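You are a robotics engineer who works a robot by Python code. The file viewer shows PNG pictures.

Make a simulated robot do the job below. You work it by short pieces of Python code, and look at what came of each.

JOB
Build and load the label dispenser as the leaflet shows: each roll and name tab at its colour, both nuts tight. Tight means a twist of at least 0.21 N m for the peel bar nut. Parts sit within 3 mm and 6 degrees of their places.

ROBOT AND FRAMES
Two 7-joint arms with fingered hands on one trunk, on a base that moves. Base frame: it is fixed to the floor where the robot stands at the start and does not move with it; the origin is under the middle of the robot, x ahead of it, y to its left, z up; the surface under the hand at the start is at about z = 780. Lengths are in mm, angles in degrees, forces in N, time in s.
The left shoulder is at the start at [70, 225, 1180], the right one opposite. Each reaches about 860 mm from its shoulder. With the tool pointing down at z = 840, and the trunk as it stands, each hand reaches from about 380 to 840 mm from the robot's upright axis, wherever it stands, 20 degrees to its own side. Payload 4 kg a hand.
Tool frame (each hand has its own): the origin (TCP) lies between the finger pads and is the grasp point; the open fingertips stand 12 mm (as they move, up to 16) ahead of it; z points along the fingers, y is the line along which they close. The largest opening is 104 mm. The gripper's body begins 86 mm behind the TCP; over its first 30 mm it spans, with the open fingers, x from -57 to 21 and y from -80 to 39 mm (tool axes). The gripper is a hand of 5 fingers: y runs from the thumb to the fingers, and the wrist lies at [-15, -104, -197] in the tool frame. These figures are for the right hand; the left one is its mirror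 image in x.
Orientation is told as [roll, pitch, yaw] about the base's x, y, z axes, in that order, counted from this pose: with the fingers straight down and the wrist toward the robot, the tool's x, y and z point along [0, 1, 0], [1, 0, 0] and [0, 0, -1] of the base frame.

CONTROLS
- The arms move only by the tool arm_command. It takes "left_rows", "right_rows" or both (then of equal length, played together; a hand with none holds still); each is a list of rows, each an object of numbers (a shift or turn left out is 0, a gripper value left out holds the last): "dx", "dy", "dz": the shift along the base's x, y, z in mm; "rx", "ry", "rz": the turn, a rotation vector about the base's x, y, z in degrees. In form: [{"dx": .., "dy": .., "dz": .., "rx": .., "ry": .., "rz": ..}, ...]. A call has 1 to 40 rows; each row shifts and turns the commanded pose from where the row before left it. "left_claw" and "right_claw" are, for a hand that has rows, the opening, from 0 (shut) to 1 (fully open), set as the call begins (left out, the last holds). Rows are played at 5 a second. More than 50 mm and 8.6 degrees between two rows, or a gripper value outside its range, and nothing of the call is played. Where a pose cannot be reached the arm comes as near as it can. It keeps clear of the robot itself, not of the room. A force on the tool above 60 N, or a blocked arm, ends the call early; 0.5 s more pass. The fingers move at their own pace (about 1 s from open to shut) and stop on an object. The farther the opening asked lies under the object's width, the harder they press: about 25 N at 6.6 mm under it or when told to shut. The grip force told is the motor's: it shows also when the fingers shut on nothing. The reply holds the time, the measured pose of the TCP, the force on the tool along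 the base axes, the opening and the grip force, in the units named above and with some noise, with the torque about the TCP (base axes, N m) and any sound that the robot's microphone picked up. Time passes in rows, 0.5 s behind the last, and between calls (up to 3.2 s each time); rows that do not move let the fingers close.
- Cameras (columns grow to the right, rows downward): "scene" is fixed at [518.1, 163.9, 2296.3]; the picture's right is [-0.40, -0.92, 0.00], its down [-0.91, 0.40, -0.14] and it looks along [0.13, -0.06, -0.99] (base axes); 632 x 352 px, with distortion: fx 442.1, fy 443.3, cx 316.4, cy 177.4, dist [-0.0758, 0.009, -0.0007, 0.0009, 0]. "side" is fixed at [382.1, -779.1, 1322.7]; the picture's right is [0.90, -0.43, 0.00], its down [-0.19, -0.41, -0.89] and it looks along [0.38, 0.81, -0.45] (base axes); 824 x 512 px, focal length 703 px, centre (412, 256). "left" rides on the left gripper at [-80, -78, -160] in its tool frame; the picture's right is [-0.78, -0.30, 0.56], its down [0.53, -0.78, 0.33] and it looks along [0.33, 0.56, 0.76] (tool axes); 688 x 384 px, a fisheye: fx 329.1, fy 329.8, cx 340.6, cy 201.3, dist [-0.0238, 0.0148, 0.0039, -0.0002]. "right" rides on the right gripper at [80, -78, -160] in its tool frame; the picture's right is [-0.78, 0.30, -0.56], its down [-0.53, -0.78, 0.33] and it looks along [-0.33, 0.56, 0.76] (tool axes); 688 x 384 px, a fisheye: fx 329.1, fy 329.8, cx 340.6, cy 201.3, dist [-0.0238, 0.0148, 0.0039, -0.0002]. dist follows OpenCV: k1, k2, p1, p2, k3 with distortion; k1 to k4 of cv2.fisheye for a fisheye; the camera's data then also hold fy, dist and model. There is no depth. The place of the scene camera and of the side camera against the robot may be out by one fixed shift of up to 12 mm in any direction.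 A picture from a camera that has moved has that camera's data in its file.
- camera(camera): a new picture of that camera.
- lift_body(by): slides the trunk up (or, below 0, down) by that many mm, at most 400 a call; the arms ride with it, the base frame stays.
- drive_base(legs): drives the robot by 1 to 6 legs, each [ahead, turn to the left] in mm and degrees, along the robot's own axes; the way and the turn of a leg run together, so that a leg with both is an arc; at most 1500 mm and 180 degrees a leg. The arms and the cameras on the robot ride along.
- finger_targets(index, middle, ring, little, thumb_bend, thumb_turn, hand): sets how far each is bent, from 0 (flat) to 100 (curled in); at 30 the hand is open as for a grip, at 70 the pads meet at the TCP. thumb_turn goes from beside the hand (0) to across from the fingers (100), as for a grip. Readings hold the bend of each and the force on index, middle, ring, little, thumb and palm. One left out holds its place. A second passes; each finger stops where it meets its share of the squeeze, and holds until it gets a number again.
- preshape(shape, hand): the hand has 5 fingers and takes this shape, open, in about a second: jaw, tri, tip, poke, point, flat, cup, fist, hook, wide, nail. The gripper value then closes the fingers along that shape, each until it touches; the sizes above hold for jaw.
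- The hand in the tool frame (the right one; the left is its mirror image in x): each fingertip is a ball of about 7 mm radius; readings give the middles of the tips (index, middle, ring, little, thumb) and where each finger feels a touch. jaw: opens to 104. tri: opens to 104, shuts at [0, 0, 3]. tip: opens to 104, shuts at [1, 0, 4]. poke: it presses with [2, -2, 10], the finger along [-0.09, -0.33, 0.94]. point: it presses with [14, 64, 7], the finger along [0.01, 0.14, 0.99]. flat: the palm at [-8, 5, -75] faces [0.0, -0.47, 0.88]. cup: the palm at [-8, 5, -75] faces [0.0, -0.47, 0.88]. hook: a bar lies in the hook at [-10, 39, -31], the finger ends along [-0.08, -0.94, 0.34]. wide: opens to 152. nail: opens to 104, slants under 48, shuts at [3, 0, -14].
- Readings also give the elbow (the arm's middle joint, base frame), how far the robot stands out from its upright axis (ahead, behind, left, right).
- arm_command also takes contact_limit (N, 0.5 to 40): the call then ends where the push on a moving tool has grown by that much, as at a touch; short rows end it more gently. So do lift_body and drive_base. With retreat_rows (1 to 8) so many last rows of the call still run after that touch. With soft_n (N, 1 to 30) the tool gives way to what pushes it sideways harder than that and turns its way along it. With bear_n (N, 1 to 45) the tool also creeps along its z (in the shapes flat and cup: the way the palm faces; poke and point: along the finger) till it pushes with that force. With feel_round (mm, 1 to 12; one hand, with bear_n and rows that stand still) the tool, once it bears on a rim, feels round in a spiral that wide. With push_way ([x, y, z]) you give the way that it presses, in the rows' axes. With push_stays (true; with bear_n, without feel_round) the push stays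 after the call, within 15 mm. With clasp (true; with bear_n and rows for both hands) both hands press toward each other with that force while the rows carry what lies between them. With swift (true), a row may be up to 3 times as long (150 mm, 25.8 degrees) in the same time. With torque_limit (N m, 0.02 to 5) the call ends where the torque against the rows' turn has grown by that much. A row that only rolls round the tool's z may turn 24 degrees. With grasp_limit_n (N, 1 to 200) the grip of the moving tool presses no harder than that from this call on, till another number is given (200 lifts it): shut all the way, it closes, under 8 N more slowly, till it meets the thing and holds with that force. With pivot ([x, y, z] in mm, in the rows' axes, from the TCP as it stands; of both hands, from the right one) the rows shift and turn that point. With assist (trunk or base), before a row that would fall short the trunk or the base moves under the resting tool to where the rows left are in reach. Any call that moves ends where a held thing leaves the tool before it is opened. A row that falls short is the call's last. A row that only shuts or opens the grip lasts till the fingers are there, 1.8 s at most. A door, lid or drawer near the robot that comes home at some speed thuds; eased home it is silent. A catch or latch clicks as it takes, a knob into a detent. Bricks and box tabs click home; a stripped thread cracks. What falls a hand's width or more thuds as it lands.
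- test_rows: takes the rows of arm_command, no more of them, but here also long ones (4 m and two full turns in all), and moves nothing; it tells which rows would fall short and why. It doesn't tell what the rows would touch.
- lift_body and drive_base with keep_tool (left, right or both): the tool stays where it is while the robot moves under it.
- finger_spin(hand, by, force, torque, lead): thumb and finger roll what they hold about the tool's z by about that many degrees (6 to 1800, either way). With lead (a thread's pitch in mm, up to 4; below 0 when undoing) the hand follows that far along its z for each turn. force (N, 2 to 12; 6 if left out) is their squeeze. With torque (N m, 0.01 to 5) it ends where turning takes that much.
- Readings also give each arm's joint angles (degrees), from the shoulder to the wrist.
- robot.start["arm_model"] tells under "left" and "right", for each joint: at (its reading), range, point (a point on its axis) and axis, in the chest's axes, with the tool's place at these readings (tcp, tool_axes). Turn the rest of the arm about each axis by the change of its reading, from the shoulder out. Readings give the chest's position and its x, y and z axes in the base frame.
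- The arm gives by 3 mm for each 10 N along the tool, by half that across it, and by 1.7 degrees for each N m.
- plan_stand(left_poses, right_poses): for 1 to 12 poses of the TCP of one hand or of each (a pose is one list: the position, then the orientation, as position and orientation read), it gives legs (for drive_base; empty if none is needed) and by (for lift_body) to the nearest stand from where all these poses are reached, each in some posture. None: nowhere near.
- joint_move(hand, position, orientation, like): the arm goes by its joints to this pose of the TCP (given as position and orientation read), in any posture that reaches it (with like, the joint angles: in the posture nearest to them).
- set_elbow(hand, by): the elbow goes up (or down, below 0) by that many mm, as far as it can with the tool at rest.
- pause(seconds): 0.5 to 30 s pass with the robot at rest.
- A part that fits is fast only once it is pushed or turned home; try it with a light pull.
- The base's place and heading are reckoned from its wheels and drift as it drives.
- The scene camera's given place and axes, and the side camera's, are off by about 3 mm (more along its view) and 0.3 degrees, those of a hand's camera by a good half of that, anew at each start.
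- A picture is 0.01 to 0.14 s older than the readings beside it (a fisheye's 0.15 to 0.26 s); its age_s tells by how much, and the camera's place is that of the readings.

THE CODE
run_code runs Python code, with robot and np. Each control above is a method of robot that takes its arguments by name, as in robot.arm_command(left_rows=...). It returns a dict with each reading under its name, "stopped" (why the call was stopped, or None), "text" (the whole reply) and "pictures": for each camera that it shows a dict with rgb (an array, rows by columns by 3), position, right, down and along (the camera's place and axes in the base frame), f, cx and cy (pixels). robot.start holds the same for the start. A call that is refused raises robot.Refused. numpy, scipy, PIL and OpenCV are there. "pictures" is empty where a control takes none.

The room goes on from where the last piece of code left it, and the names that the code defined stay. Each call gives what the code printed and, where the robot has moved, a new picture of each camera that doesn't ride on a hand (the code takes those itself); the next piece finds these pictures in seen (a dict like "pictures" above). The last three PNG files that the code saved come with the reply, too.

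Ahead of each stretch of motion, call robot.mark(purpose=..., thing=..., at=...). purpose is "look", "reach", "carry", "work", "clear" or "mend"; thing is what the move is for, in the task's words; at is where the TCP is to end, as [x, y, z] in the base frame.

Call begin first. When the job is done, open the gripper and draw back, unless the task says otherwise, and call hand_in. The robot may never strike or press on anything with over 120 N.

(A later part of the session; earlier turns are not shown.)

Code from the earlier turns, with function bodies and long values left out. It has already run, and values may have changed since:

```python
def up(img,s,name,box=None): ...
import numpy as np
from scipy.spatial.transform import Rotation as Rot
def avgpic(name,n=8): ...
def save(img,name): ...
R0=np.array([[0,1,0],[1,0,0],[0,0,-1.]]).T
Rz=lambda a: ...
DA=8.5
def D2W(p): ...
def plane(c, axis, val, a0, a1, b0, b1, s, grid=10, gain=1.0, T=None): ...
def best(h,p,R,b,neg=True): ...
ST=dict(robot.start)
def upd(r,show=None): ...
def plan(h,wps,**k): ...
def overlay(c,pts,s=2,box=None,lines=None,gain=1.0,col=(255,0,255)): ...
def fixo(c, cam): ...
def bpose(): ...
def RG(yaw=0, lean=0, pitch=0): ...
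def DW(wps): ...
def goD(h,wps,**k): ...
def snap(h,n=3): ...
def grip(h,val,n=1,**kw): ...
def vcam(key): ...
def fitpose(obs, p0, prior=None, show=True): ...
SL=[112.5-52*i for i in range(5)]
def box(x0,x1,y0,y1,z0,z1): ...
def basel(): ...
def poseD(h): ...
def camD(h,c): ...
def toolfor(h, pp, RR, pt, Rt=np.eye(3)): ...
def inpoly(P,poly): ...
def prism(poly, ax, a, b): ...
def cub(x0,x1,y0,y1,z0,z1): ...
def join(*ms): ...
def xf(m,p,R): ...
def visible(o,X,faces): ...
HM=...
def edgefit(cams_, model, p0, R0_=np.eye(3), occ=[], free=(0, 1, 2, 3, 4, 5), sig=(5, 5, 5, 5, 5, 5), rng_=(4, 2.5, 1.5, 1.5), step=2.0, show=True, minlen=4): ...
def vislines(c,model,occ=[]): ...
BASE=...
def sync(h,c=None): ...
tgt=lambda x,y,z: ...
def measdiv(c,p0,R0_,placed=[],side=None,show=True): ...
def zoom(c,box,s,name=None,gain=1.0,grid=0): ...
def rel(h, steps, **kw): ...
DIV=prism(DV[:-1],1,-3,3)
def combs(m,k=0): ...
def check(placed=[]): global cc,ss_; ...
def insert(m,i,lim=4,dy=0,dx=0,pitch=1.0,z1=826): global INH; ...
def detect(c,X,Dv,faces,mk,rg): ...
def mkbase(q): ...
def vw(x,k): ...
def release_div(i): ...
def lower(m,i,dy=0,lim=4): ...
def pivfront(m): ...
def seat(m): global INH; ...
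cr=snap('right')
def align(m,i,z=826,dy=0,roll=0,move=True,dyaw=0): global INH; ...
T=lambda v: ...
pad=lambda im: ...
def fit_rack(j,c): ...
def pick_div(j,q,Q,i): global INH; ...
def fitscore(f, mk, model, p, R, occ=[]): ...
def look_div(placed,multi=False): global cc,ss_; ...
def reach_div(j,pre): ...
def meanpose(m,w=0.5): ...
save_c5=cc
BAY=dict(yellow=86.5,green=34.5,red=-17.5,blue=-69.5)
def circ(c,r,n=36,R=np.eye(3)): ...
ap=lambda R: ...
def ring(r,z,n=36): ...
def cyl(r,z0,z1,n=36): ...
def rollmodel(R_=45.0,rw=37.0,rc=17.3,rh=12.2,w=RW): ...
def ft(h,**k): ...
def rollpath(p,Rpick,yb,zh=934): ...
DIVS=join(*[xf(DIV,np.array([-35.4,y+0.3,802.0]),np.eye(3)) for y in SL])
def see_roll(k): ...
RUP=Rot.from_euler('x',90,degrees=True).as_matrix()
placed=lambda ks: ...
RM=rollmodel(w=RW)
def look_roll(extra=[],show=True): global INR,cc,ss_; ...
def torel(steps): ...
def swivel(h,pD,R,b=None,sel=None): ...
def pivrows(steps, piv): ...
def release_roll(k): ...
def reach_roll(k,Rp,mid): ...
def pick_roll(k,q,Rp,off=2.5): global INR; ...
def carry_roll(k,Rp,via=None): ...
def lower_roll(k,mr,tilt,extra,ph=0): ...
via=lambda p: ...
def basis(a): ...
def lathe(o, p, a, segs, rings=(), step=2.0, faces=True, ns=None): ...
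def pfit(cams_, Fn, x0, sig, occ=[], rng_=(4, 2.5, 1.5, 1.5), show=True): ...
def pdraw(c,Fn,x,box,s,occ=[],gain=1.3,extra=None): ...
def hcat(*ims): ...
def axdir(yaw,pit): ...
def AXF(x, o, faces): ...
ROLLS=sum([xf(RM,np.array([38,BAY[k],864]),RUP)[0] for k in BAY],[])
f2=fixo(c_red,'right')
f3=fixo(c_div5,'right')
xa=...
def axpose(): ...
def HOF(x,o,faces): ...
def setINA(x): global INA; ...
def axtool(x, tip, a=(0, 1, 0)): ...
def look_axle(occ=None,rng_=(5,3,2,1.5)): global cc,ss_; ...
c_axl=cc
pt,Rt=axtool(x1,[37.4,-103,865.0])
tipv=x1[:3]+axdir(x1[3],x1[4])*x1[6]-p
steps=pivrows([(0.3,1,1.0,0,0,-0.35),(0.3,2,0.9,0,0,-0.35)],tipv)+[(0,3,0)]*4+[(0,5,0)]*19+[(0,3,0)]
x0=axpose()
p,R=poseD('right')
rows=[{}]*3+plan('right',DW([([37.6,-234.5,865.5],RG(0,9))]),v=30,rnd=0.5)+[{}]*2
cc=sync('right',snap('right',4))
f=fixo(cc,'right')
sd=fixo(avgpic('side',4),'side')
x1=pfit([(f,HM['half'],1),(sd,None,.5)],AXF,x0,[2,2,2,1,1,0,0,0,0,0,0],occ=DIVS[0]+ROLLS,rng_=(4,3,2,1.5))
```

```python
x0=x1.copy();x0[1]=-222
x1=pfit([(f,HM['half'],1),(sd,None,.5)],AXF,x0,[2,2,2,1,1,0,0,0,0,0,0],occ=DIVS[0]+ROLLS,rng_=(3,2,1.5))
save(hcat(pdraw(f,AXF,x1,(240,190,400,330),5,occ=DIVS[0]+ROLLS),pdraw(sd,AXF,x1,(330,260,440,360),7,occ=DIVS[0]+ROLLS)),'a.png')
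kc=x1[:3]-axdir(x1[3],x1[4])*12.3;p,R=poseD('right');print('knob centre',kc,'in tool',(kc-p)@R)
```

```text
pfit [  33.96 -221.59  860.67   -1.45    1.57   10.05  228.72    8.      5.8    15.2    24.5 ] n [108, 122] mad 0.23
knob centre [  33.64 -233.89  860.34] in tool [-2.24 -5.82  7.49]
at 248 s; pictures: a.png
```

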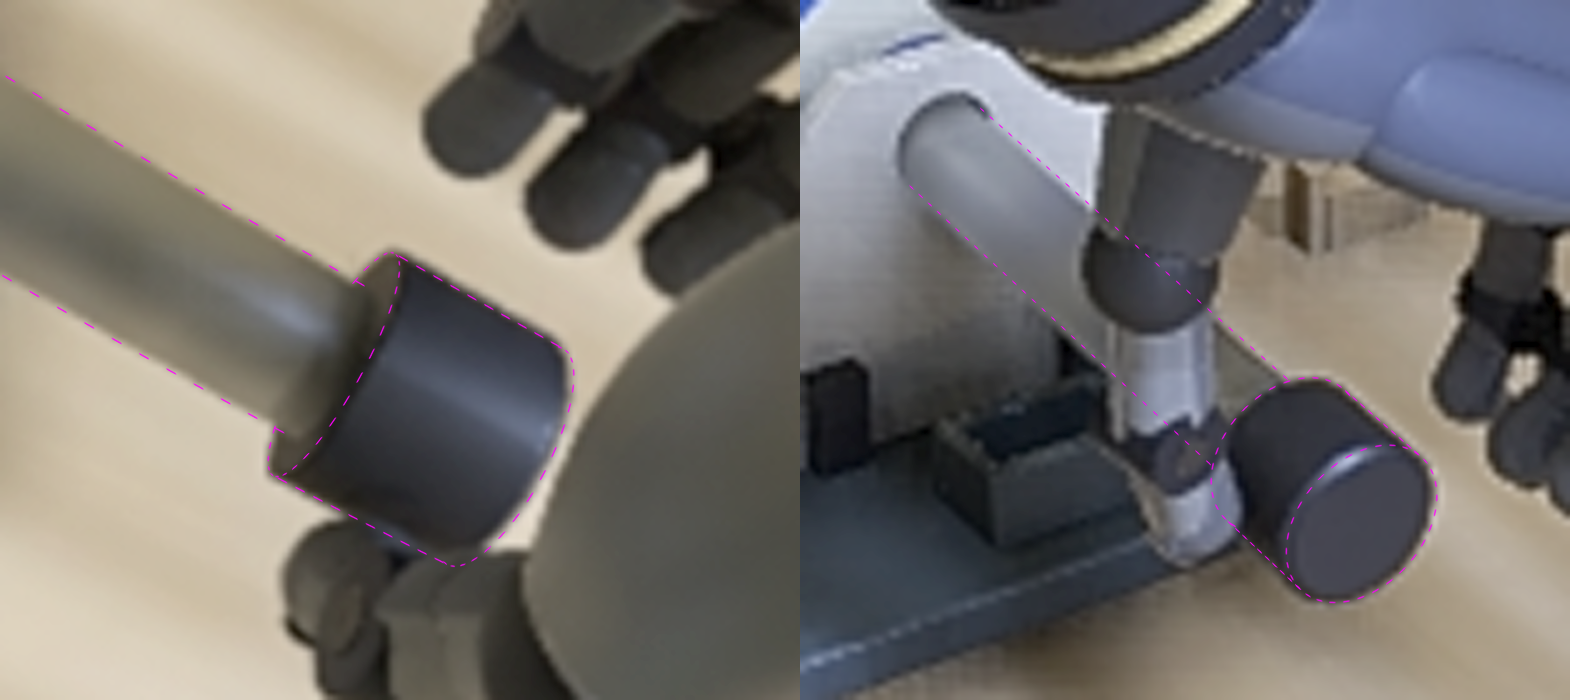

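```python
rel('right',[(-2.5,-2,-2.5),(-2.7,-1.7,-2.7),(0,0,0)],show=False)
grip('right',0.0,grasp_limit_n=14);print(ST['right_touch'])
robot.mark(purpose='work',thing='axle',at=D2W([37,-113,867]).round().tolist())
steps=[(1.5,1,2,-0.5,0,0.5),(1.5,3,2.2,-0.6,0,0.6)]+[(0,5,0)]*22+[(0,3,0)]*2+[(0,2,0)]*4
r=rel('right',steps,contact_limit=5);upd(robot.pause(seconds=0.5));print('meanF',np.array(ST['right_mean force'])@Rz(DA),ST['right_touch'])
cc=sync('right',snap('right',4));f=fixo(cc,'right');sd=fixo(avgpic('side',4),'side');x0=np.r_[37.3,-98.5,864.8,0,0,xa[5:]]
save(hcat(pdraw(f,AXF,x0,(40,60,480,384),1.9,occ=DIVS[0]+ROLLS),pdraw(sd,AXF,x0,(230,180,430,350),3.6,occ=DIVS[0]+ROLLS)),'a.png');print(poseD('right')[0])
```

```text
t 250.4 right D [  33.95 -237.5   864.  ] ori [ 8.8  -0.2   0.14] F [-0.27  0.24 -0.4 ] M [-0.02 -0.01  0.02] w 26.7 gf 11.3 ff [5.0, 4.4, 0.0, 0.1, 9.2, 0.0] 
   q [-54.4, 12.7, 48.0, 122.9, 46.3, -48.0, 10.1] elb [276.1, -271.4, 1092.0] stopped None
  tips [[6.2, 20.9, 3.8], [-10.6, 18.5, 4.9], [-28.0, 14.1, 0.1], [-41.8, 16.3, -11.8], [0.1, -20.2, 2.8]]
[[6.2, 16.4, 3.7], [-9.0, 14.6, 5.4], None, None, [-0.6, -16.0, 2.6]]
t 253.9 right D [  36.49 -177.68  865.7 ] ori [ 8.   -0.4   0.94] F [ 0.33 -0.46  1.5 ] M [ 0.02 -0.03 -0.07] w 24.4 gf 14.2 ff [7.6, 6.9, 0.0, 0.0, 12.7, 0.0] 
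   q [-48.2, 9.7, 41.9, 129.4, 33.7, -54.5, 16.3] elb [279.8, -243.6, 1062.1] stopped stopped in row 15 (right hand): the force on the tool changed by as much as was asked; the commanded pose now lies on the row's line, as far along as the tool got
meanF [ 1.15 -0.28  1.4 ] [[5.7, 15.8, 4.1], [-7.6, 14.6, 5.5], None, None, [0.1, -16.1, 2.9]]
[  35.05 -179.06  866.49]
at 254 s; pictures: scene, side, a.png
```

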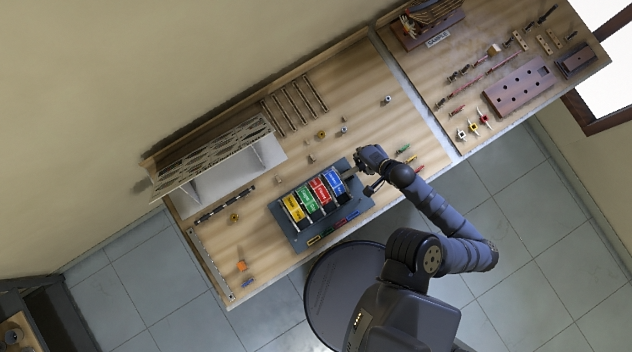

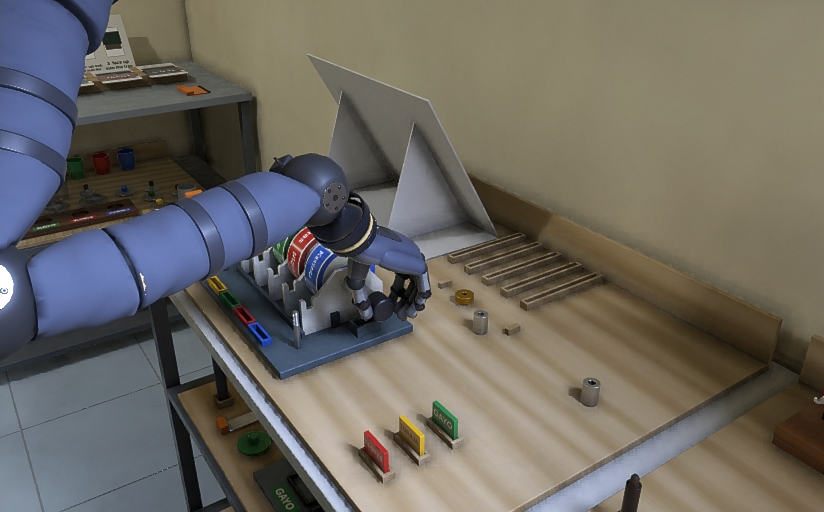

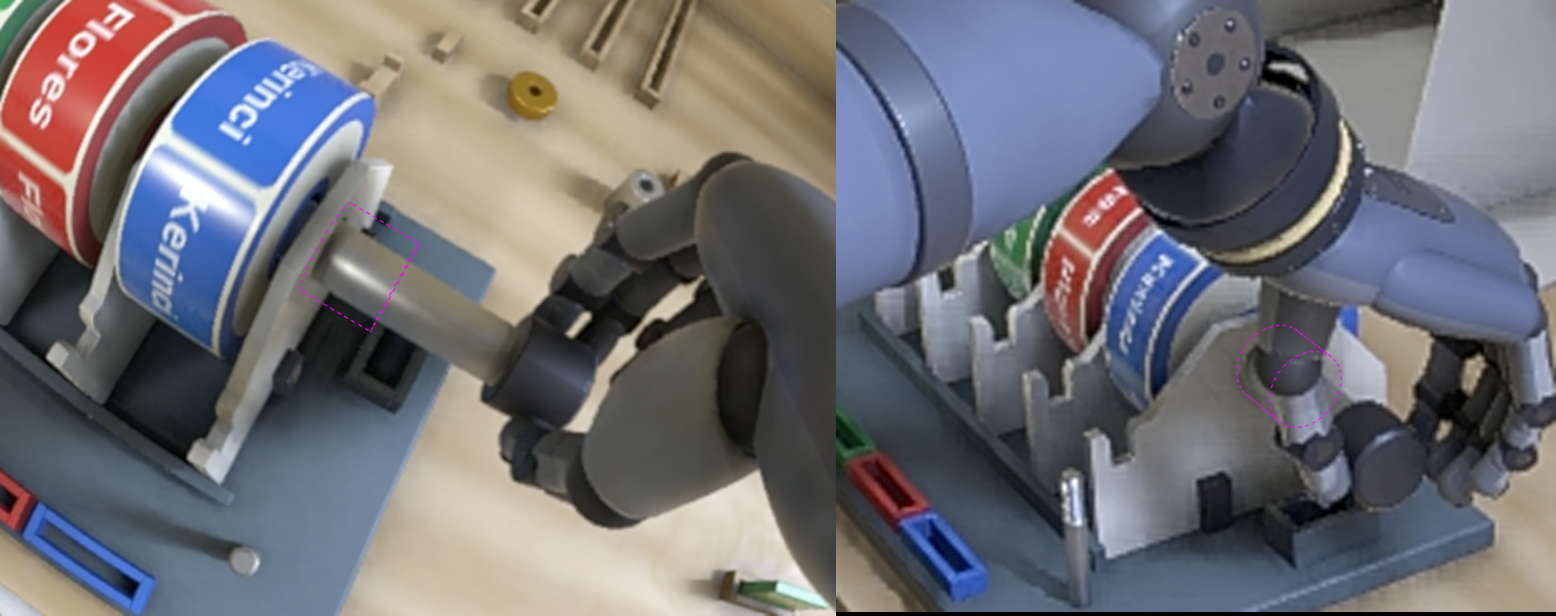

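```python
steps=[(0.8,0,1.0),(0.6,1,1.0),(0,2,0),(0,3,0)]+[(0,5,0)]*10+[(0,3,0)]*2+[(0,2,0)]*4
r=rel('right',steps,contact_limit=6);upd(robot.pause(seconds=0.5));print('meanF',np.array(ST['right_mean force'])@Rz(DA),ST['right_touch'])
cc=sync('right',snap('right',4));f=fixo(cc,'right');sd=fixo(avgpic('side',4),'side')
save(hcat(pdraw(f,AXF,x0,(40,60,480,384),1.9,occ=DIVS[0]+ROLLS),pdraw(sd,AXF,x0,(230,180,430,350),3.6,occ=DIVS[0]+ROLLS)),'a.png');print(poseD('right')[0])
```

```text
t 259.2 right D [  38.57 -112.42  868.6 ] ori [ 8.1  -0.3   0.84] F [-0.41 -1.35 -0.1 ] M [-0.01  0.05 -0.12] w 23.6 gf 14.0 ff [7.3, 7.4, 0.1, 0.0, 13.0, 0.0] 
   q [-43.5, 11.4, 30.5, 134.0, 18.8, -60.0, 28.7] elb [300.5, -234.7, 1043.3] stopped stopped in row 20 (right hand): the force on the tool changed by as much as was asked; the commanded pose now lies on the row's line, as far along as the tool got
meanF [ 0.57 -2.29  0.48] [[6.4, 14.7, 4.4], [-8.6, 14.9, 5.0], None, None, [-0.6, -15.7, 2.5]]
[  36.74 -111.3   867.35]
at 260 s; pictures: scene, side, a.png
```

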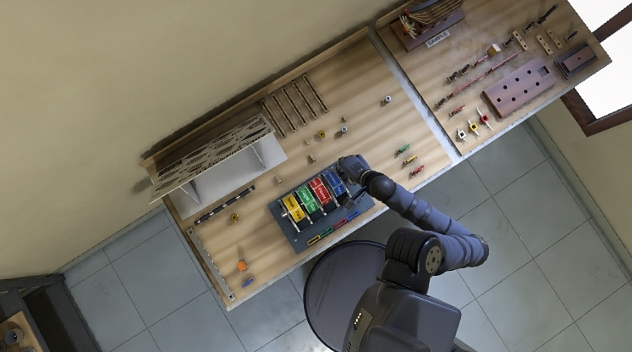

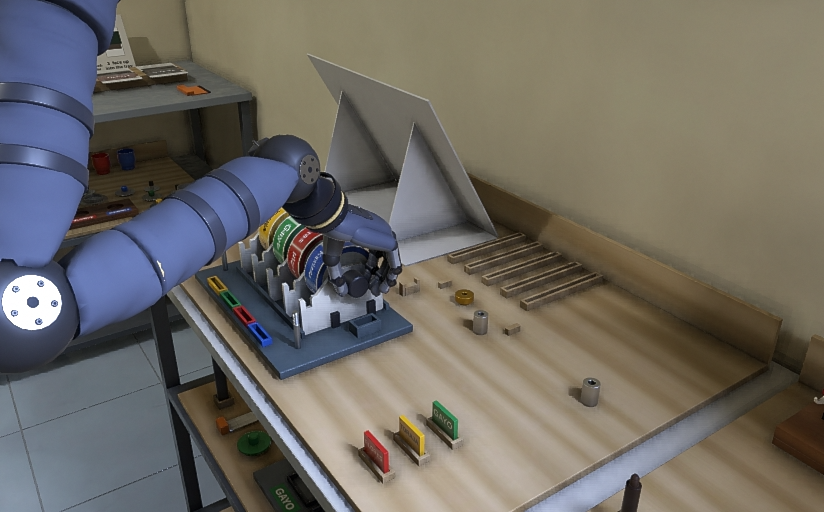

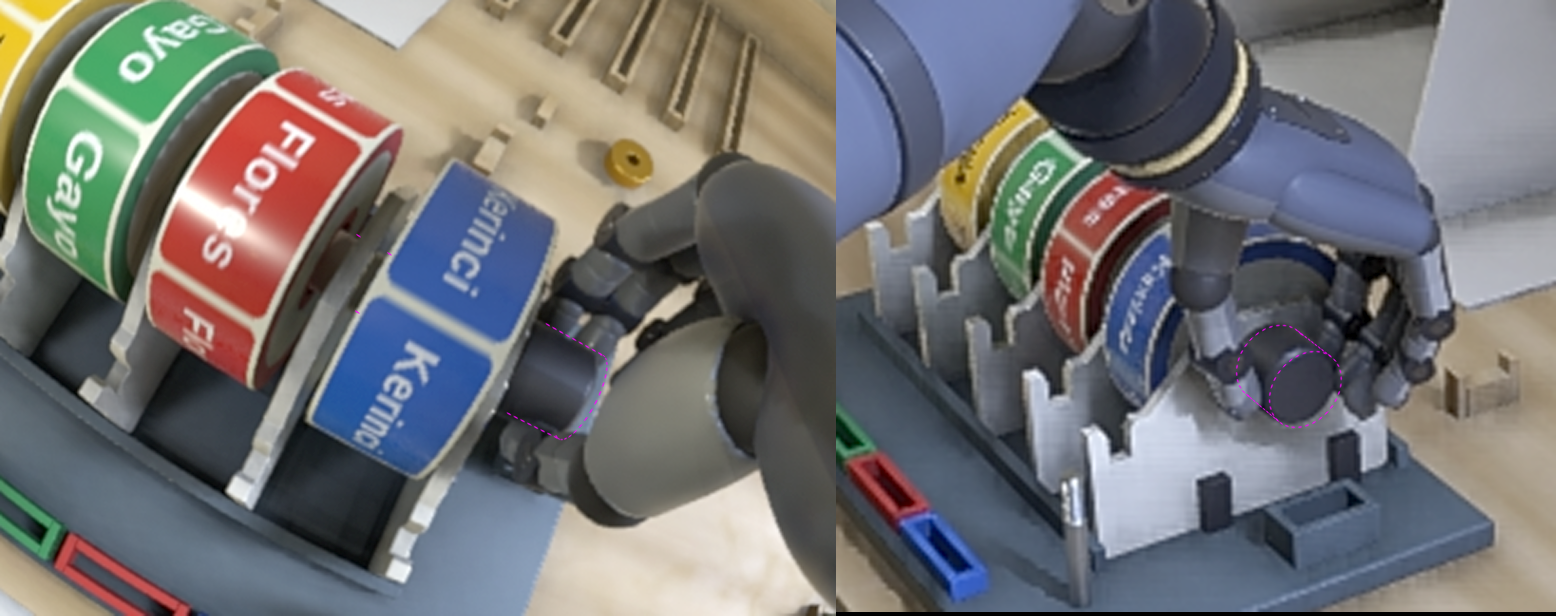

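```python
p,R=poseD('right')
robot.mark(purpose='clear',thing='axle knob',at=D2W([25,-135,945]).round().tolist())
rows=[{'dy':-0.8},{}]+plan('right',DW([(p+[0,-14,18],None,15),([20,-132,945],RG(0,9))]),v=30,rnd=0.4)
upd(robot.arm_command(right_rows=rows,right_claw=0.42,grasp_limit_n=200),'right')
upd(robot.preshape(shape='tip',hand='right'),'right');print(ST['right_fingertips'],ST['right_bend'])
cc=sync('right',snap('right',4));f=fixo(cc,'right');sd=fixo(avgpic('side',6),'side');sc=fixo(avgpic('scene',8),'scene');cl=snap('left',4)
save(pdraw(f,AXF,x0,(0,0,688,384),1.9,occ=DIVS[0]+ROLLS),'a.png');up(cl['rgb'],1.9,'b.png')
save(plane(sc,'z',890,-60,120,-160,160,4,grid=10),'c.png')
```

```text
t 262.3 right D [  25.07 -135.41  937.6 ] ori [8.7  0.3  0.54] F [-0.09 -1.91  1.2 ] M [-0.02 -0.02  0.01] w 43.3 gf 0.0 ff [0.0, 0.0, 0.0, 0.0, 0.0, 0.0] 
   q [-49.7, 15.2, 42.0, 143.8, 30.6, -67.5, 30.9] elb [301.5, -265.1, 1071.3] stopped None
t 263.2 right D [  25.18 -135.33  937.4 ] ori [8.6  0.3  0.54] F [-0.03 -0.2  -0.5 ] M [0.02 0.02 0.02] w 90.9 gf 0.0 ff [0.1, 0.0, 0.0, 0.0, 0.0, 0.0] 
   q [-49.7, 15.2, 42.0, 143.8, 30.6, -67.5, 30.8] elb [301.5, -265.1, 1071.3] stopped None
[[-0.5, 58.5, 2.2], [-9.1, -4.6, -43.7], [-25.1, -7.2, -52.6], [-36.2, -8.7, -56.2], [-0.3, -59.3, 1.1]] [31.0, 91.0, 93.0, 93.0, 35.0, 98.0]
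at 266 s; pictures: scene, side, a.png, b.png, c.png
```

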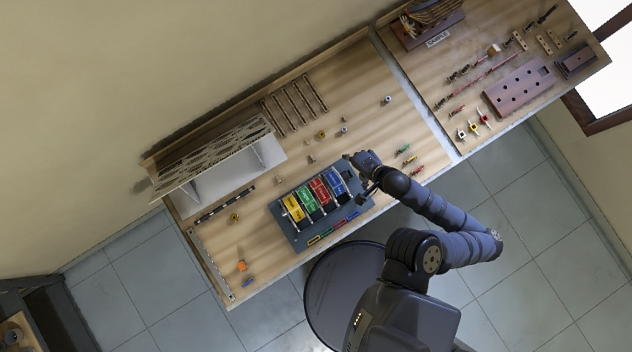

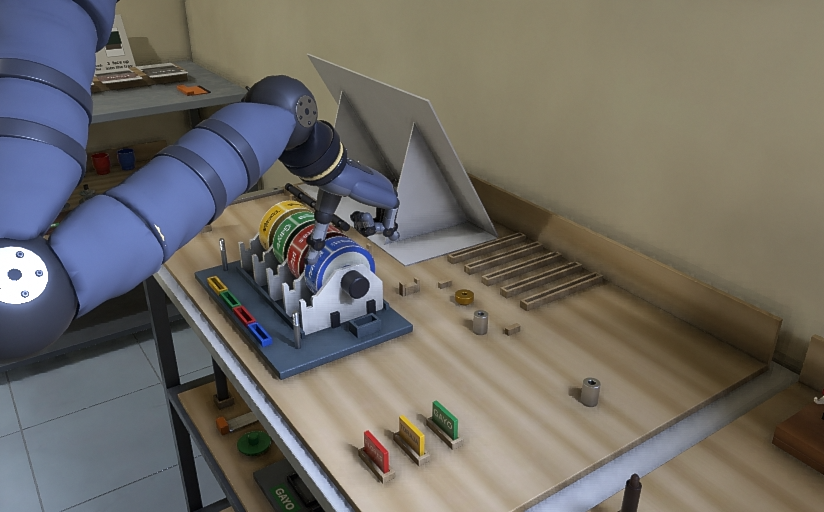

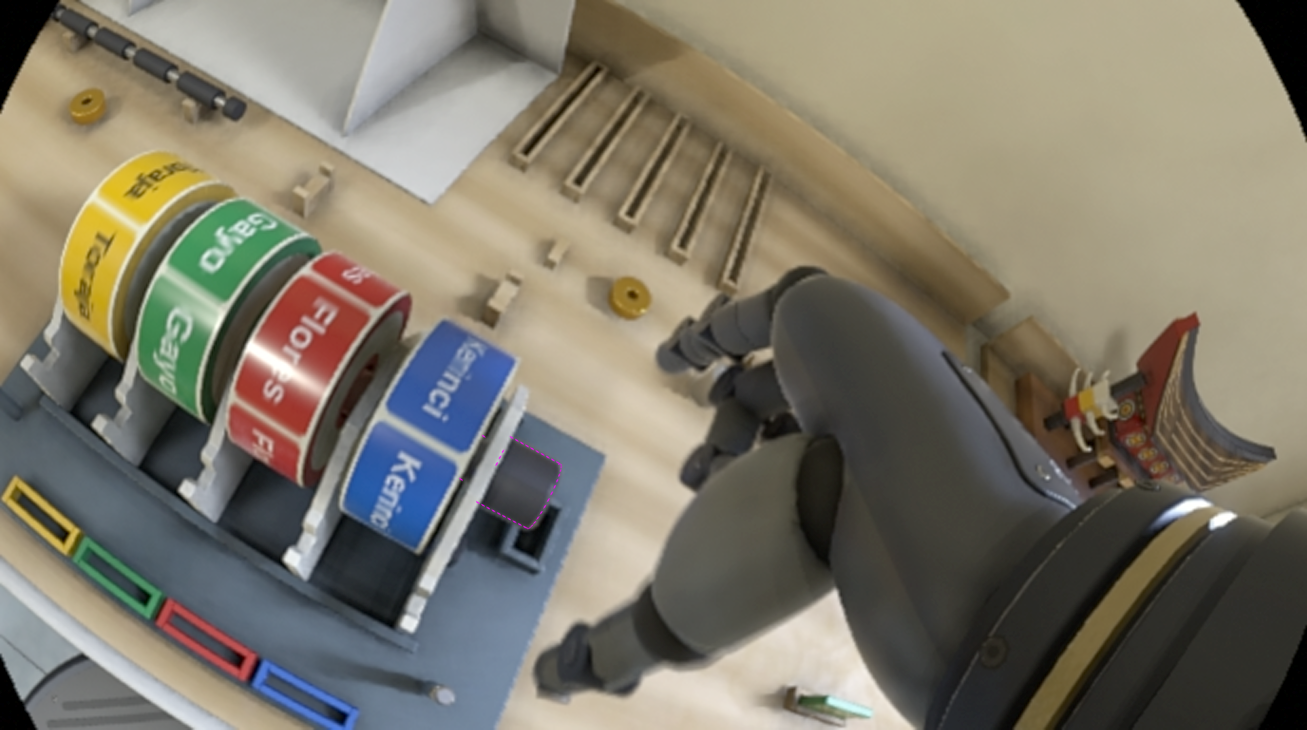

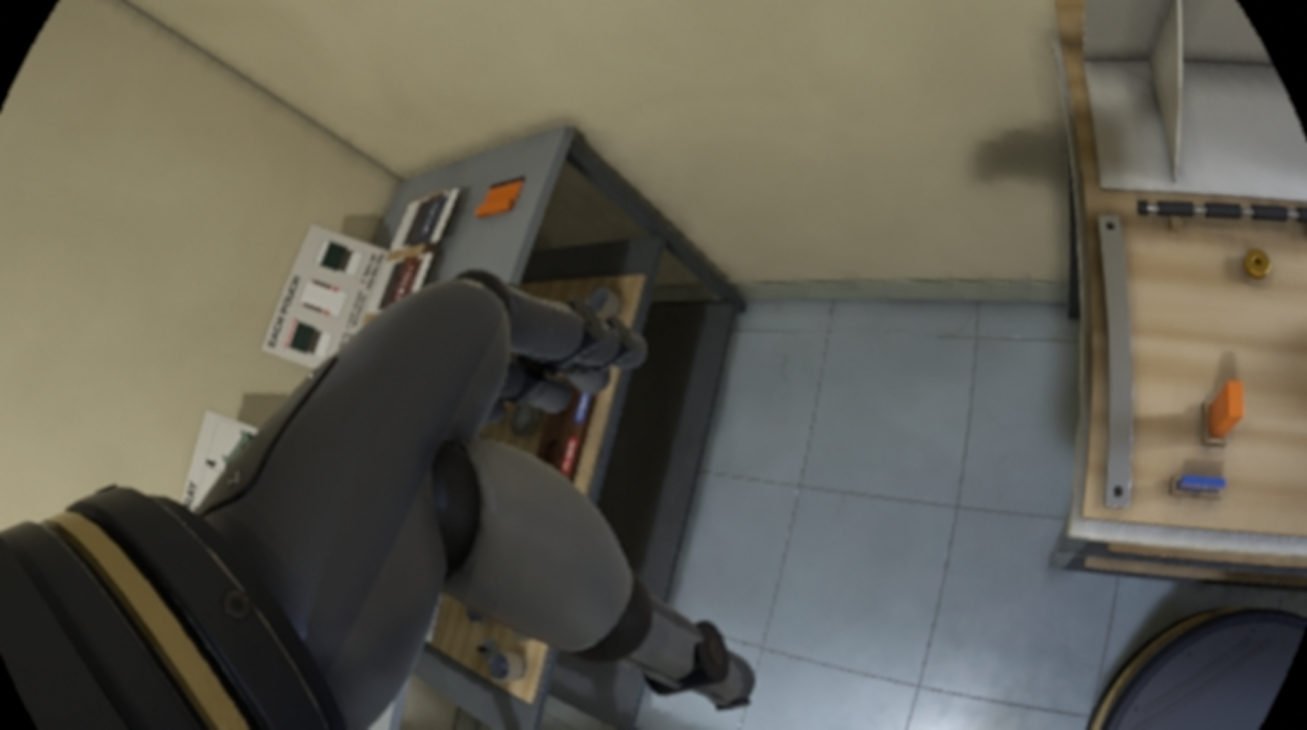

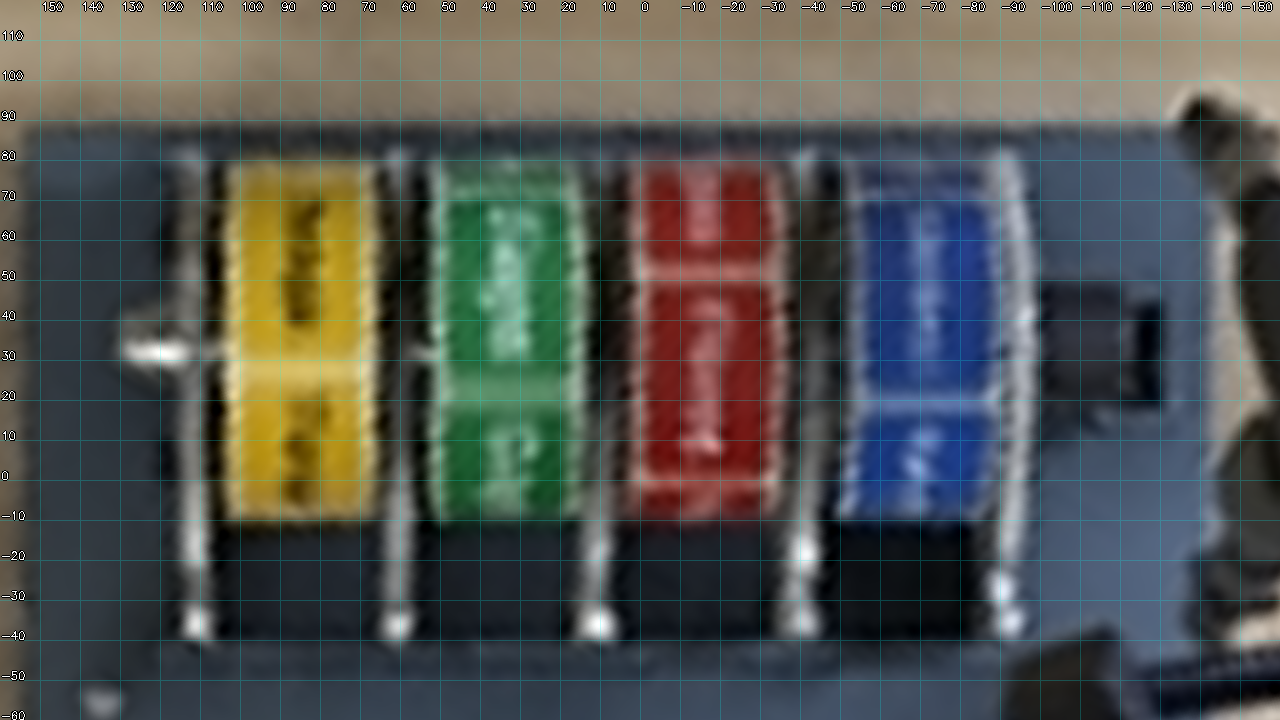

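```python
c_top=cc;sd_top=sd
HM['tip']=np.array([(688,262),(570,258),(520,200),(470,150),(425,135),(400,150),(340,175),(340,200),(372,200),(355,250),(345,285),(335,315),(275,335),(275,372),(340,375),(400,384),(688,384)],float)
pb,Rb=edgefit([(f,HM['tip'],1)],BASE,[0,0,0],occ=DIVS[0]+ROLLS,free=(0,1,2,5),sig=(2,2,1,1,1,.3))
for k in BAY:
    oc=DIVS[0]+placed([a for a in BAY if a!=k]);q,Q=edgefit([(f,HM['tip'],1)],RM,np.array([37.5,BAY[k],864.5])+pb,RUP,occ=oc,free=(0,1,2,3),sig=(1,3,1,1,1,1),show=False);print(k,q-pb,'bay',BAY[k],Q[:,2])
for i,y in enumerate(SL):
    oc=ROLLS+sum([xf(DIV,np.array([-35.4,a,802.]),np.eye(3))[0] for a in SL if a!=y],[])+BASE[0]
    q,Q=edgefit([(f,HM['tip'],1)],DIV,np.array([-35.4,y,802.5])+pb,occ=oc,free=(0,1,2,3,5),sig=(1,.5,.7,2,1,.5),show=False);print('div',i+1,q-pb,np.degrees(Rot.from_matrix(Q).as_rotvec()))
def RP(yaw,pitch,lean=0): return Rz(DA+yaw)@Rot.from_euler('xy',[lean,-pitch],degrees=True).as_matrix()@R0
print((Rz(-DA)@RP(0,65))[:,2])
PO_={'K1':([-31,343,856],RG(0,0)),'K2':([36,-132,868],RG(0,10)),'R1':([172,300,818],RP(0,10)),'R2':([-23,34,847],RP(0,63)),'R2f':([-23,34,847],RP(180,-58)),'R1f':([172,300,818],RP(180,-30)),
'P1+':([32,424,795],RG(90)),'P1-':([32,424,795],RG(-90)),'P2':([-56,8.6,855],RG(0)),'S2':([189,-396,812],RG(0)),'SL':([-56,135.6,850],RG(45)),'SR':([-56,-118,850],RG(45)),'NL':([123,274,800],RG(30)),'T':([-87,-19,830],RG(0)),'TB':([-87,350,825],RG(0)),'TR':([-85,-360,825],RG(0))}
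b=bpose()
for h in ['right','left']:
  for zc in [1290,1349,1400]:
    print(h,zc,{k:int(best(h,D2W(p_),R_,b[:3]+[zc],neg=False)[0]) for k,(p_,R_) in PO_.items()})
```

```text
fit [  0.22   2.6  -11.  ] rot [ 0.    0.   -0.17] d [  0.22   2.6  -11.     0.     0.    -0.17] n [783] mad 0.29
yellow [ 37.61  82.53 874.84] bay 86.5 [ 0.   -1.    0.01]
green [ 37.69  31.42 875.55] bay 34.5 [ 0. -1. -0.]
red [ 37.29 -18.49 875.97] bay -17.5 [ 0. -1.  0.]
blue [ 37.94 -72.69 866.74] bay -69.5 [ 0.   -1.    0.05]
div 1 [-36.11 117.42 802.51] [0.41 0.   0.09]
div 2 [-36.11  63.26 802.56] [0.06 0.   0.07]
div 3 [-36.16   9.88 802.5 ] [0.02 0.   0.16]
div 4 [-37.13 -45.99 814.88] [ 0.01  0.   -0.44]
div 5 [-35.92 -94.18 802.42] [-1.46  0.   -0.59]
[ 0.91 -0.   -0.42]
right 1290 {'K1': 26, 'K2': 30, 'R1': 39, 'R2': 33, 'R2f': 28, 'R1f': 33, 'P1+': 35, 'P1-': -99, 'P2': 30, 'S2': 53, 'SL': 30, 'SR': 30, 'NL': 55, 'T': 30, 'TB': 20, 'TR': 28}
right 1349 {'K1': 26, 'K2': 26, 'R1': 37, 'R2': 31, 'R2f': 30, 'R1f': -99, 'P1+': 28, 'P1-': -99, 'P2': 30, 'S2': 60, 'SL': 30, 'SR': 30, 'NL': 50, 'T': 30, 'TB': 22, 'TR': 35}
right 1400 {'K1': 26, 'K2': 30, 'R1': 29, 'R2': 27, 'R2f': 33, 'R1f': -99, 'P1+': -99, 'P1-': -99, 'P2': 30, 'S2': 48, 'SL': 33, 'SR': 31, 'NL': 45, 'T': 30, 'TB': 19, 'TR': 38}
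left 1290 {'K1': 46, 'K2': -99, 'R1': 12, 'R2': 18, 'R2f': 6, 'R1f': -99, 'P1+': 17, 'P1-': -99, 'P2': 9, 'S2': -99, 'SL': 13, 'SR': -28, 'NL': 9, 'T': 9, 'TB': 40, 'TR': -99}
left 1349 {'K1': 47, 'K2': -99, 'R1': -99, 'R2': 11, 'R2f': 6, 'R1f': -99, 'P1+': 6, 'P1-': -99, 'P2': 10, 'S2': -99, 'SL': 14, 'SR': -99, 'NL': -2, 'T': 9, 'TB': 50, 'TR': -99}
left 1400 {'K1': 44, 'K2': -99, 'R1': -99, 'R2': -99, 'R2f': 4, 'R1f': -99, 'P1+': -99, 'P1-': -99, 'P2': 9, 'S2': -99, 'SL': 13, 'SR': -99, 'NL': -99, 'T': 8, 'TB': 50, 'TR': -99}
at 266 s; pictures: none, as the robot has not moved
```

```python
def check_all(f,mk,show=True):
    pb,Rb=edgefit([(f,mk,1)],BASE,[0,0,0],occ=DIVS[0]+ROLLS,free=(0,1),sig=(2,2,1,1,1,.3),rng_=(3,2,1.5));mods=[xf(BASE,pb,Rb)]
    for k in BAY:
        oc=DIVS[0]+placed([a for a in BAY if a!=k]);q,Q=edgefit([(f,mk,1)],RM,np.array([37.5,BAY[k],864.5])+pb,RUP,occ=oc,free=(0,1,2,3),sig=(1,3,1,1,1,1),show=False,rng_=(4,3,2,1.5));print(k,q-pb,'bay',BAY[k],Q[:,2]);mods.append(xf(RM,q,Q))
    DV=[]
    for i,y in enumerate(SL):
        oc=ROLLS+sum([xf(DIV,np.array([-35.4,a,802.]),np.eye(3))[0] for a in SL if a!=y],[])+BASE[0]
        q,Q=edgefit([(f,mk,1)],DIV,np.array([-35.4,y,802.5])+pb,occ=oc,free=(0,1,2,3,5),sig=(1,.5,.7,2,1,.5),show=False,rng_=(3,2,1.5));print('div',i+1,q-pb,np.degrees(Rot.from_matrix(Q).as_rotvec()));mods.append(xf(DIV,q,Q));DV.append((q-pb,Q))
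    return join(*mods),pb,DV
mod,pb,DV=check_all(f,HM['tip'])
save(overlay(f,None,4,(0,60,330,384),vislines(f,mod),1.4),'a.png')
```

```text
fit [-0.38  0.01  0.  ] rot [0. 0. 0.] d [-0.38  0.01  0.    0.    0.    0.  ] n [627] mad 0.45
yellow [ 37.98  84.55 864.49] bay 86.5 [ 0.   -1.    0.01]
green [ 38.29  34.   864.54] bay 34.5 [ 0. -1. -0.]
red [ 37.91 -15.9  864.85] bay -17.5 [ 0. -1.  0.]
blue [ 37.58 -69.65 864.61] bay -69.5 [ 0. -1.  0.]
div 1 [-36.29 112.97 802.54] [1.94 0.   0.26]
div 2 [-36.31  60.56 802.49] [0.96 0.   0.71]
div 3 [-36.32   8.78 802.62] [0.62 0.   1.26]
div 4 [-36.52 -43.4  803.54] [ 0.02  0.   -0.36]
div 5 [-37.39 -94.54 812.04] [1.25 0.   0.81]
at 266 s; pictures: a.png
```

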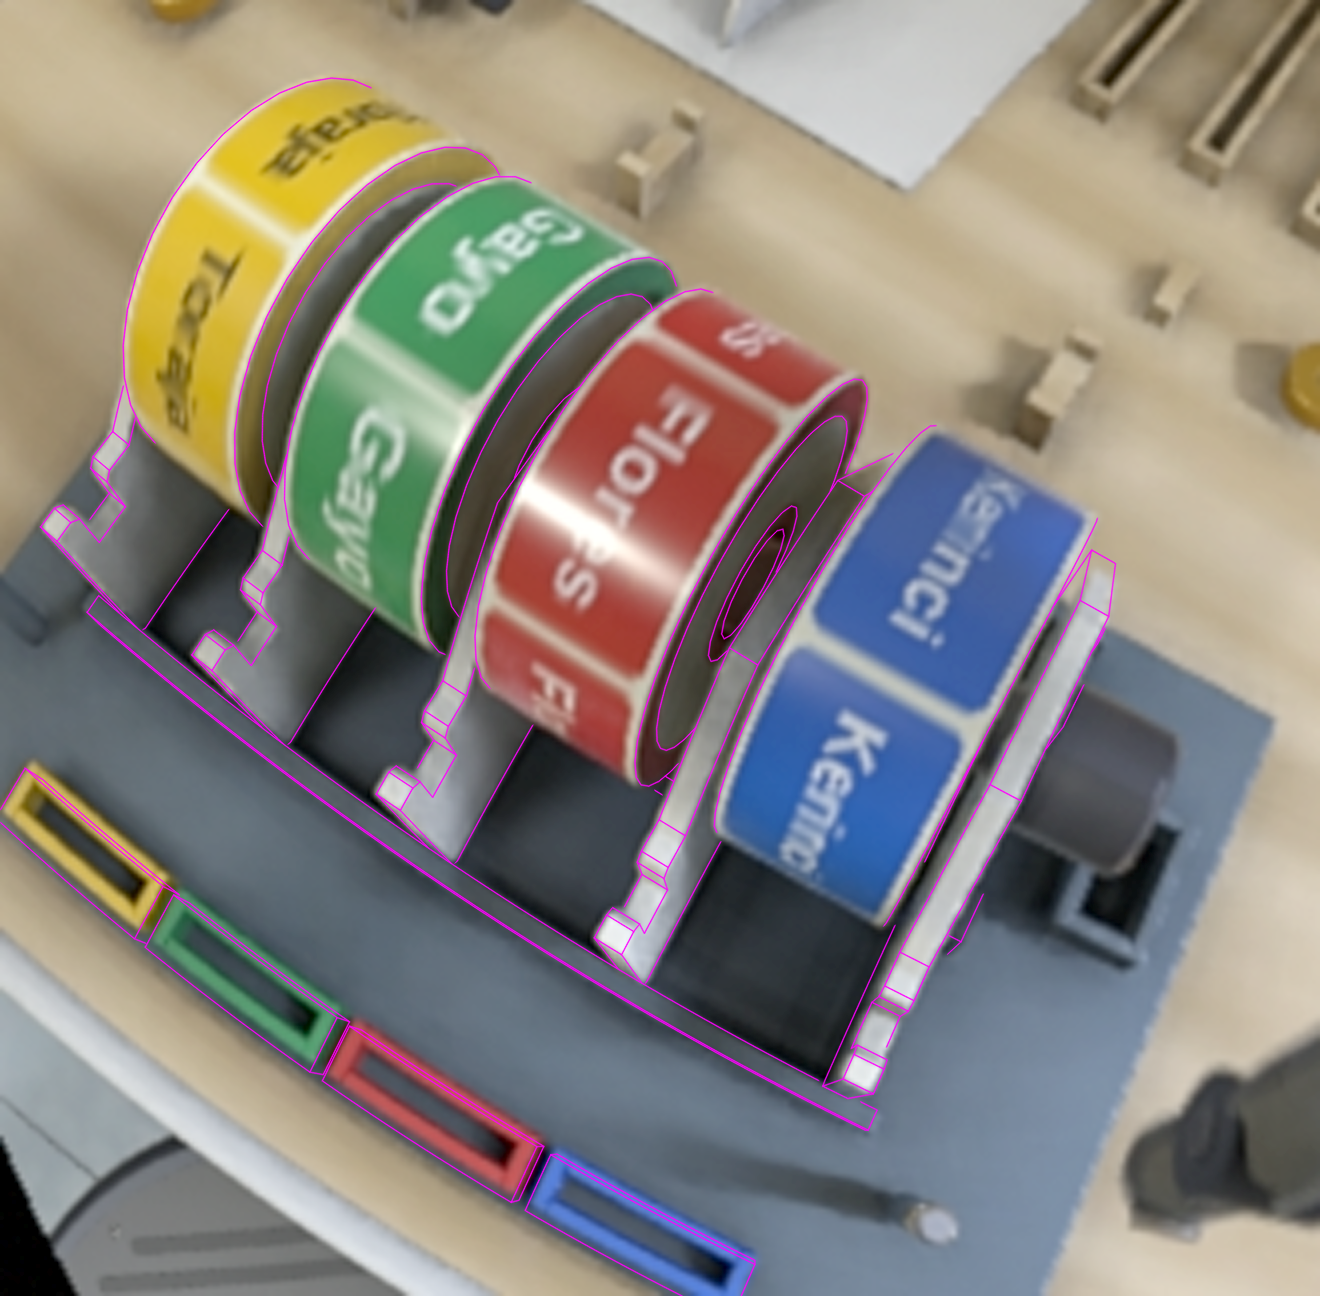

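```python
m5=xf(DIV,np.array([-35.6,-94.8,802.8]),np.eye(3))
q,Q=edgefit([(sd,None,1)],DIV,[-35.6,-94.8,802.8],occ=BASE[0],free=(0,2,3,4),sig=(1,1,2,2,2,1),rng_=(3,2,1.5))
save(hcat(overlay(sd,None,6,(280,240,410,345),vislines(sd,m5,BASE[0]),1.2),overlay(f,None,4,(190,190,310,350),vislines(f,m5,ROLLS),1.2)),'a.png')
```

```text
fit [-37.54 -94.8  803.46] rot [ 0.85 -0.49  0.  ] d [-1.94  0.    0.66  0.85 -0.49  0.  ] n [252] mad 0.37
at 266 s; pictures: a.png
```

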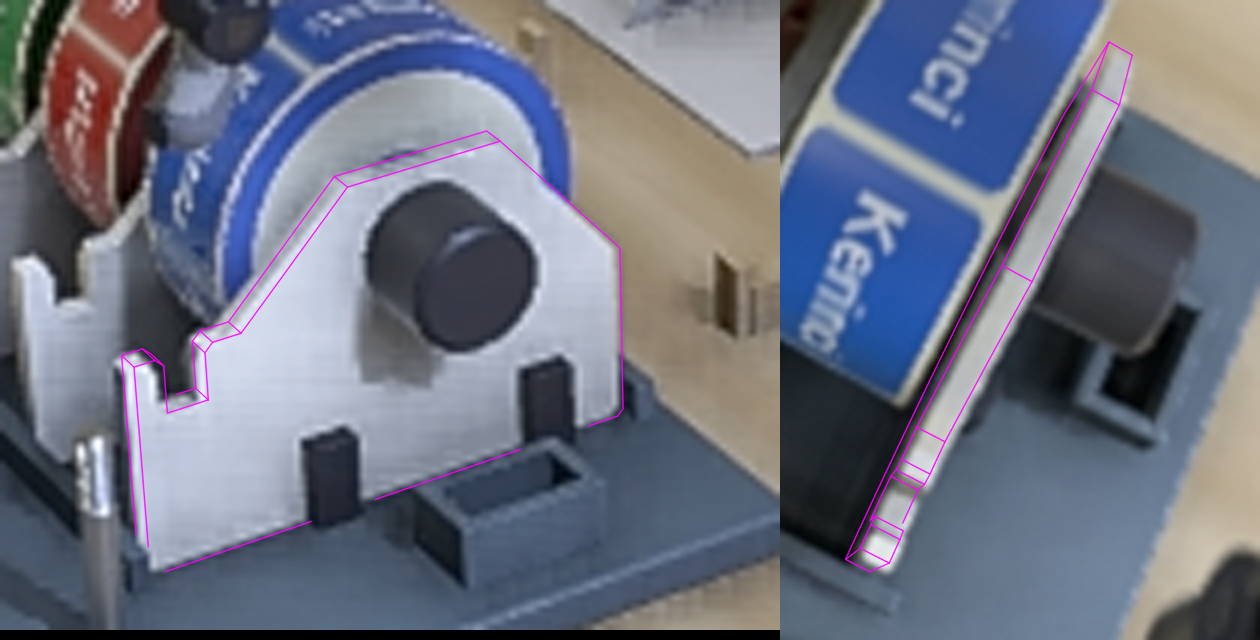

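```python
def samp(model,n=8):
    X=[];Dv=[];f_=(np.arange(n)+.5)/n
    for a,b in model[1]:
        X.append(a+(b-a)*f_[:,None]);Dv.append(np.tile((b-a)/(np.linalg.norm(b-a)+1e-9),(n,1)))
    return np.vstack(X),np.vstack(Dv),model[0]
def frame(cx,cy,ax,ay,bx,by,z0,z1):
    # a rectangular collar: outer half sizes ax, ay, inner bx, by
    o=cub(cx-ax,cx+ax,cy-ay,cy+ay,z0,z1);i=cub(cx-bx,cx+bx,cy-by,cy+by,z0,z1)
    F=cub(cx-ax,cx-bx,cy-ay,cy+ay,z0,z1)[0]+cub(cx+bx,cx+ax,cy-ay,cy+ay,z0,z1)[0]+cub(cx-bx,cx+bx,cy-ay,cy-by,z0,z1)[0]+cub(cx-bx,cx+bx,cy+by,cy+ay,z0,z1)[0]
    return F,o[1]+i[1][4:]
def SOF(x,o,faces): return samp(frame(x[0],x[1],x[2],x[3],x[4],x[5],803,x[6]))
def rebase(f,mk,occ):
    pb,_=edgefit([(f,mk,1)],BASE,[0,0,0],occ=occ,free=(0,1),sig=(2,2,1,1,1,.3),rng_=(3,2,1.5));g=dict(f);g['position']=f['position']-Rz(DA)@pb;return g
fa=rebase(f3,HM['closed'],DIVS[0]);fb=rebase(fixo(save_c5,'right'),HM['closed'],DIVS[0]);fc=rebase(f2,HM['open'],DIVS[0]);fe=rebase(fixo(c_axl,'right'),HM['axle'],DIVS[0]+ROLLS);ft_=rebase(f,HM['tip'],DIVS[0]+ROLLS);sdr=rebase(sd,None,DIVS[0]+ROLLS)
xs=pfit([(fa,None,1),(fb,None,1),(fc,None,1),(ft_,None,.5),(sdr,None,1)],SOF,[36,-132,17.5,10,14,6.5,818],[2,2,2,2,2,2,2],rng_=(4,3,2,1.5))
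save(hcat(pdraw(fa,SOF,xs,(235,300,305,360),6,gain=1.8),pdraw(fc,SOF,xs,(185,45,270,120),5,gain=1.8),pdraw(sdr,SOF,xs,(340,305,390,345),9,gain=1.8)),'a.png')
def KEYM(w,t,h): return cub(-w/2,w/2,-t/2,t/2,-h,0)
def KEYF(x,o,faces): return samp(xf(KEYM(*x[6:9]),x[:3],Rot.from_rotvec(np.radians(x[3:6])).as_matrix()))
fl=fixo(cl,'left');fr=fixo(cr,'right');s0=vcam('side0')
HOLD=cub(-52,-10,332,354,789,802)[0]
xk=pfit([(fl,None,1),(fr,None,1),(s0,None,1),(sc,None,1)],KEYF,[-31,343,865,0,0,0,28,12,70],[3,3,3,0,0,3,2,2,0],occ=HOLD,rng_=(4,3,2,1.5))
save(hcat(pdraw(fl,KEYF,xk,(615,190,675,250),7,HOLD),pdraw(fr,KEYF,xk,(360,25,450,90),5,HOLD),pdraw(s0,KEYF,xk,(170,180,225,245),7,HOLD),pdraw(sc,KEYF,xk,(228,250,258,280),10,HOLD)),'b.png')
```

```text
fit [1.2  0.67 0.  ] rot [0. 0. 0.] d [1.2  0.67 0.   0.   0.   0.  ] n [847] mad 0.58
fit [0.17 0.8  0.  ] rot [0. 0. 0.] d [0.17 0.8  0.   0.   0.   0.  ] n [876] mad 0.35
fit [0.23 1.86 0.  ] rot [0. 0. 0.] d [0.23 1.86 0.   0.   0.   0.  ] n [91] mad 0.31
fit [-1.63  1.2   0.  ] rot [0. 0. 0.] d [-1.63  1.2   0.    0.    0.    0.  ] n [316] mad 0.41
fit [-0.38  0.01  0.  ] rot [0. 0. 0.] d [-0.38  0.01  0.    0.    0.    0.  ] n [627] mad 0.45
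fit [0.13 2.85 0.  ] rot [0. 0. 0.] d [0.13 2.85 0.   0.   0.   0.  ] n [727] mad 0.37
pfit [  36.3  -133.27   16.69   11.45   16.66    7.51  818.72] n [117, 126, 125, 81, 110] mad 0.24
pfit [-30.84 338.47 864.99   0.     0.    -0.16  28.65   0.11  70.  ] n [46, 46, 50, 32] mad 0.27
at 266 s; pictures: a.png, b.png
```

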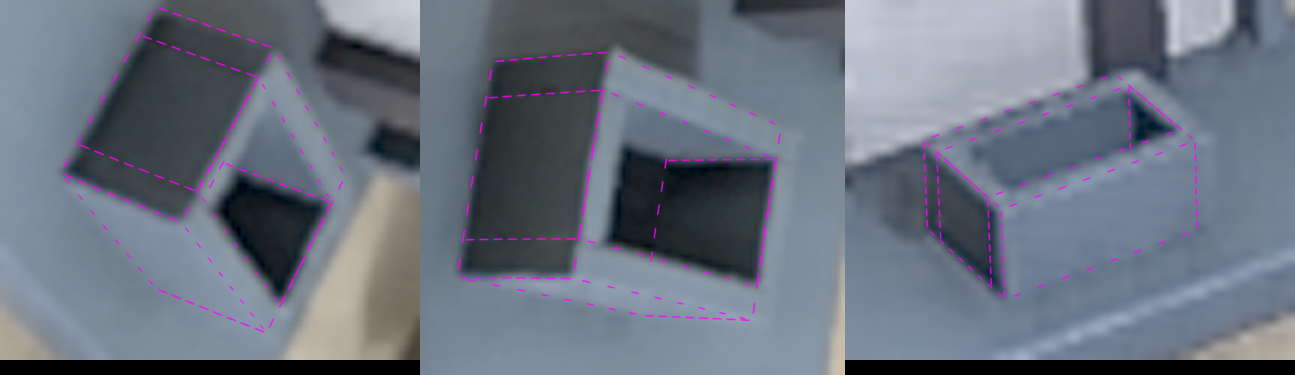

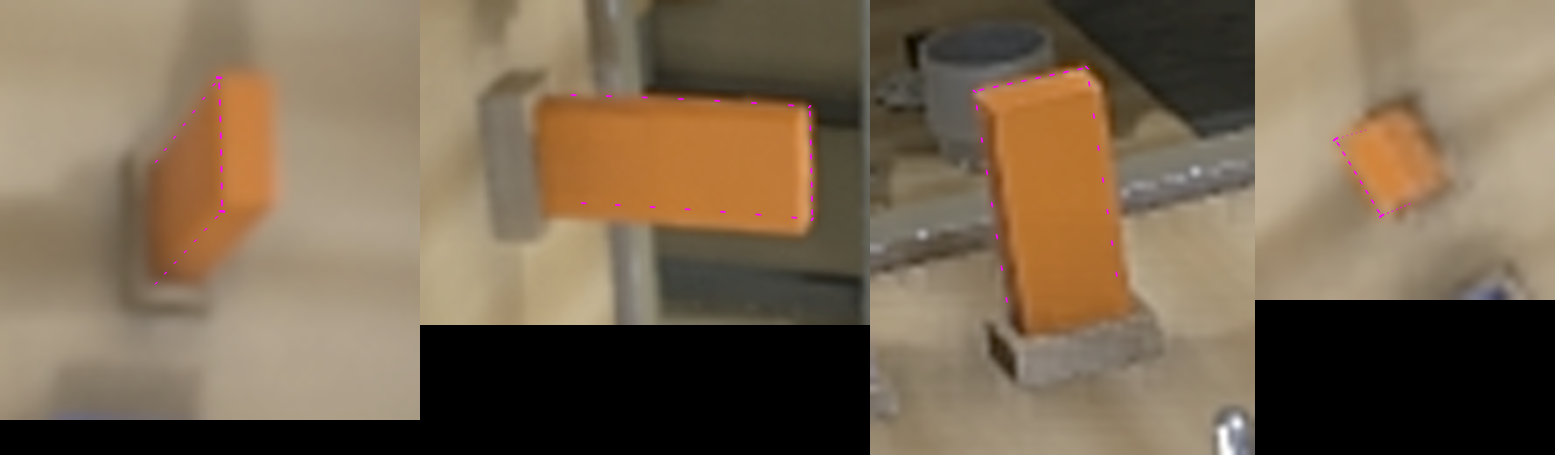

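```python
xs=pfit([(fa,None,1),(fb,None,1),(fc,None,1),(ft_,None,.5),(sdr,None,1)],SOF,[38.3,-133.3,18.7,11.3,14.7,7.2,818.7],[1,1,1,1,1,1,1],rng_=(1.5,1.5,1.2))
save(hcat(pdraw(fa,SOF,xs,(235,300,305,360),7,gain=1.8),pdraw(fc,SOF,xs,(185,45,270,120),6,gain=1.8),pdraw(sdr,SOF,xs,(340,305,390,345),10,gain=1.8)),'a.png')
HOLD=cub(-50,-12,322,343,789,802)[0]
xk=pfit([(fl,None,1),(fr,None,1),(s0,None,1),(sc,None,1)],KEYF,[-31,332.3,865,0,0,0,28,12,70],[3,3,3,1,1,3,2,2,0],occ=HOLD,rng_=(3,2,1.5))
save(hcat(pdraw(fl,KEYF,xk,(615,190,675,250),7,HOLD),pdraw(fr,KEYF,xk,(360,25,450,90),5,HOLD),pdraw(s0,KEYF,xk,(170,180,225,245),7,HOLD),pdraw(sc,KEYF,xk,(228,250,258,280),10,HOLD)),'b.png')
```

```text
pfit [  38.18 -133.28   18.59   11.41   14.63    7.51  818.8 ] n [100, 108, 109, 69, 98] mad 0.20
pfit [-30.95 332.08 864.86   1.75  -0.21  -0.82  27.89  12.7   70.  ] n [52, 48, 48, 32] mad 0.21
at 266 s; pictures: a.png, b.png
```

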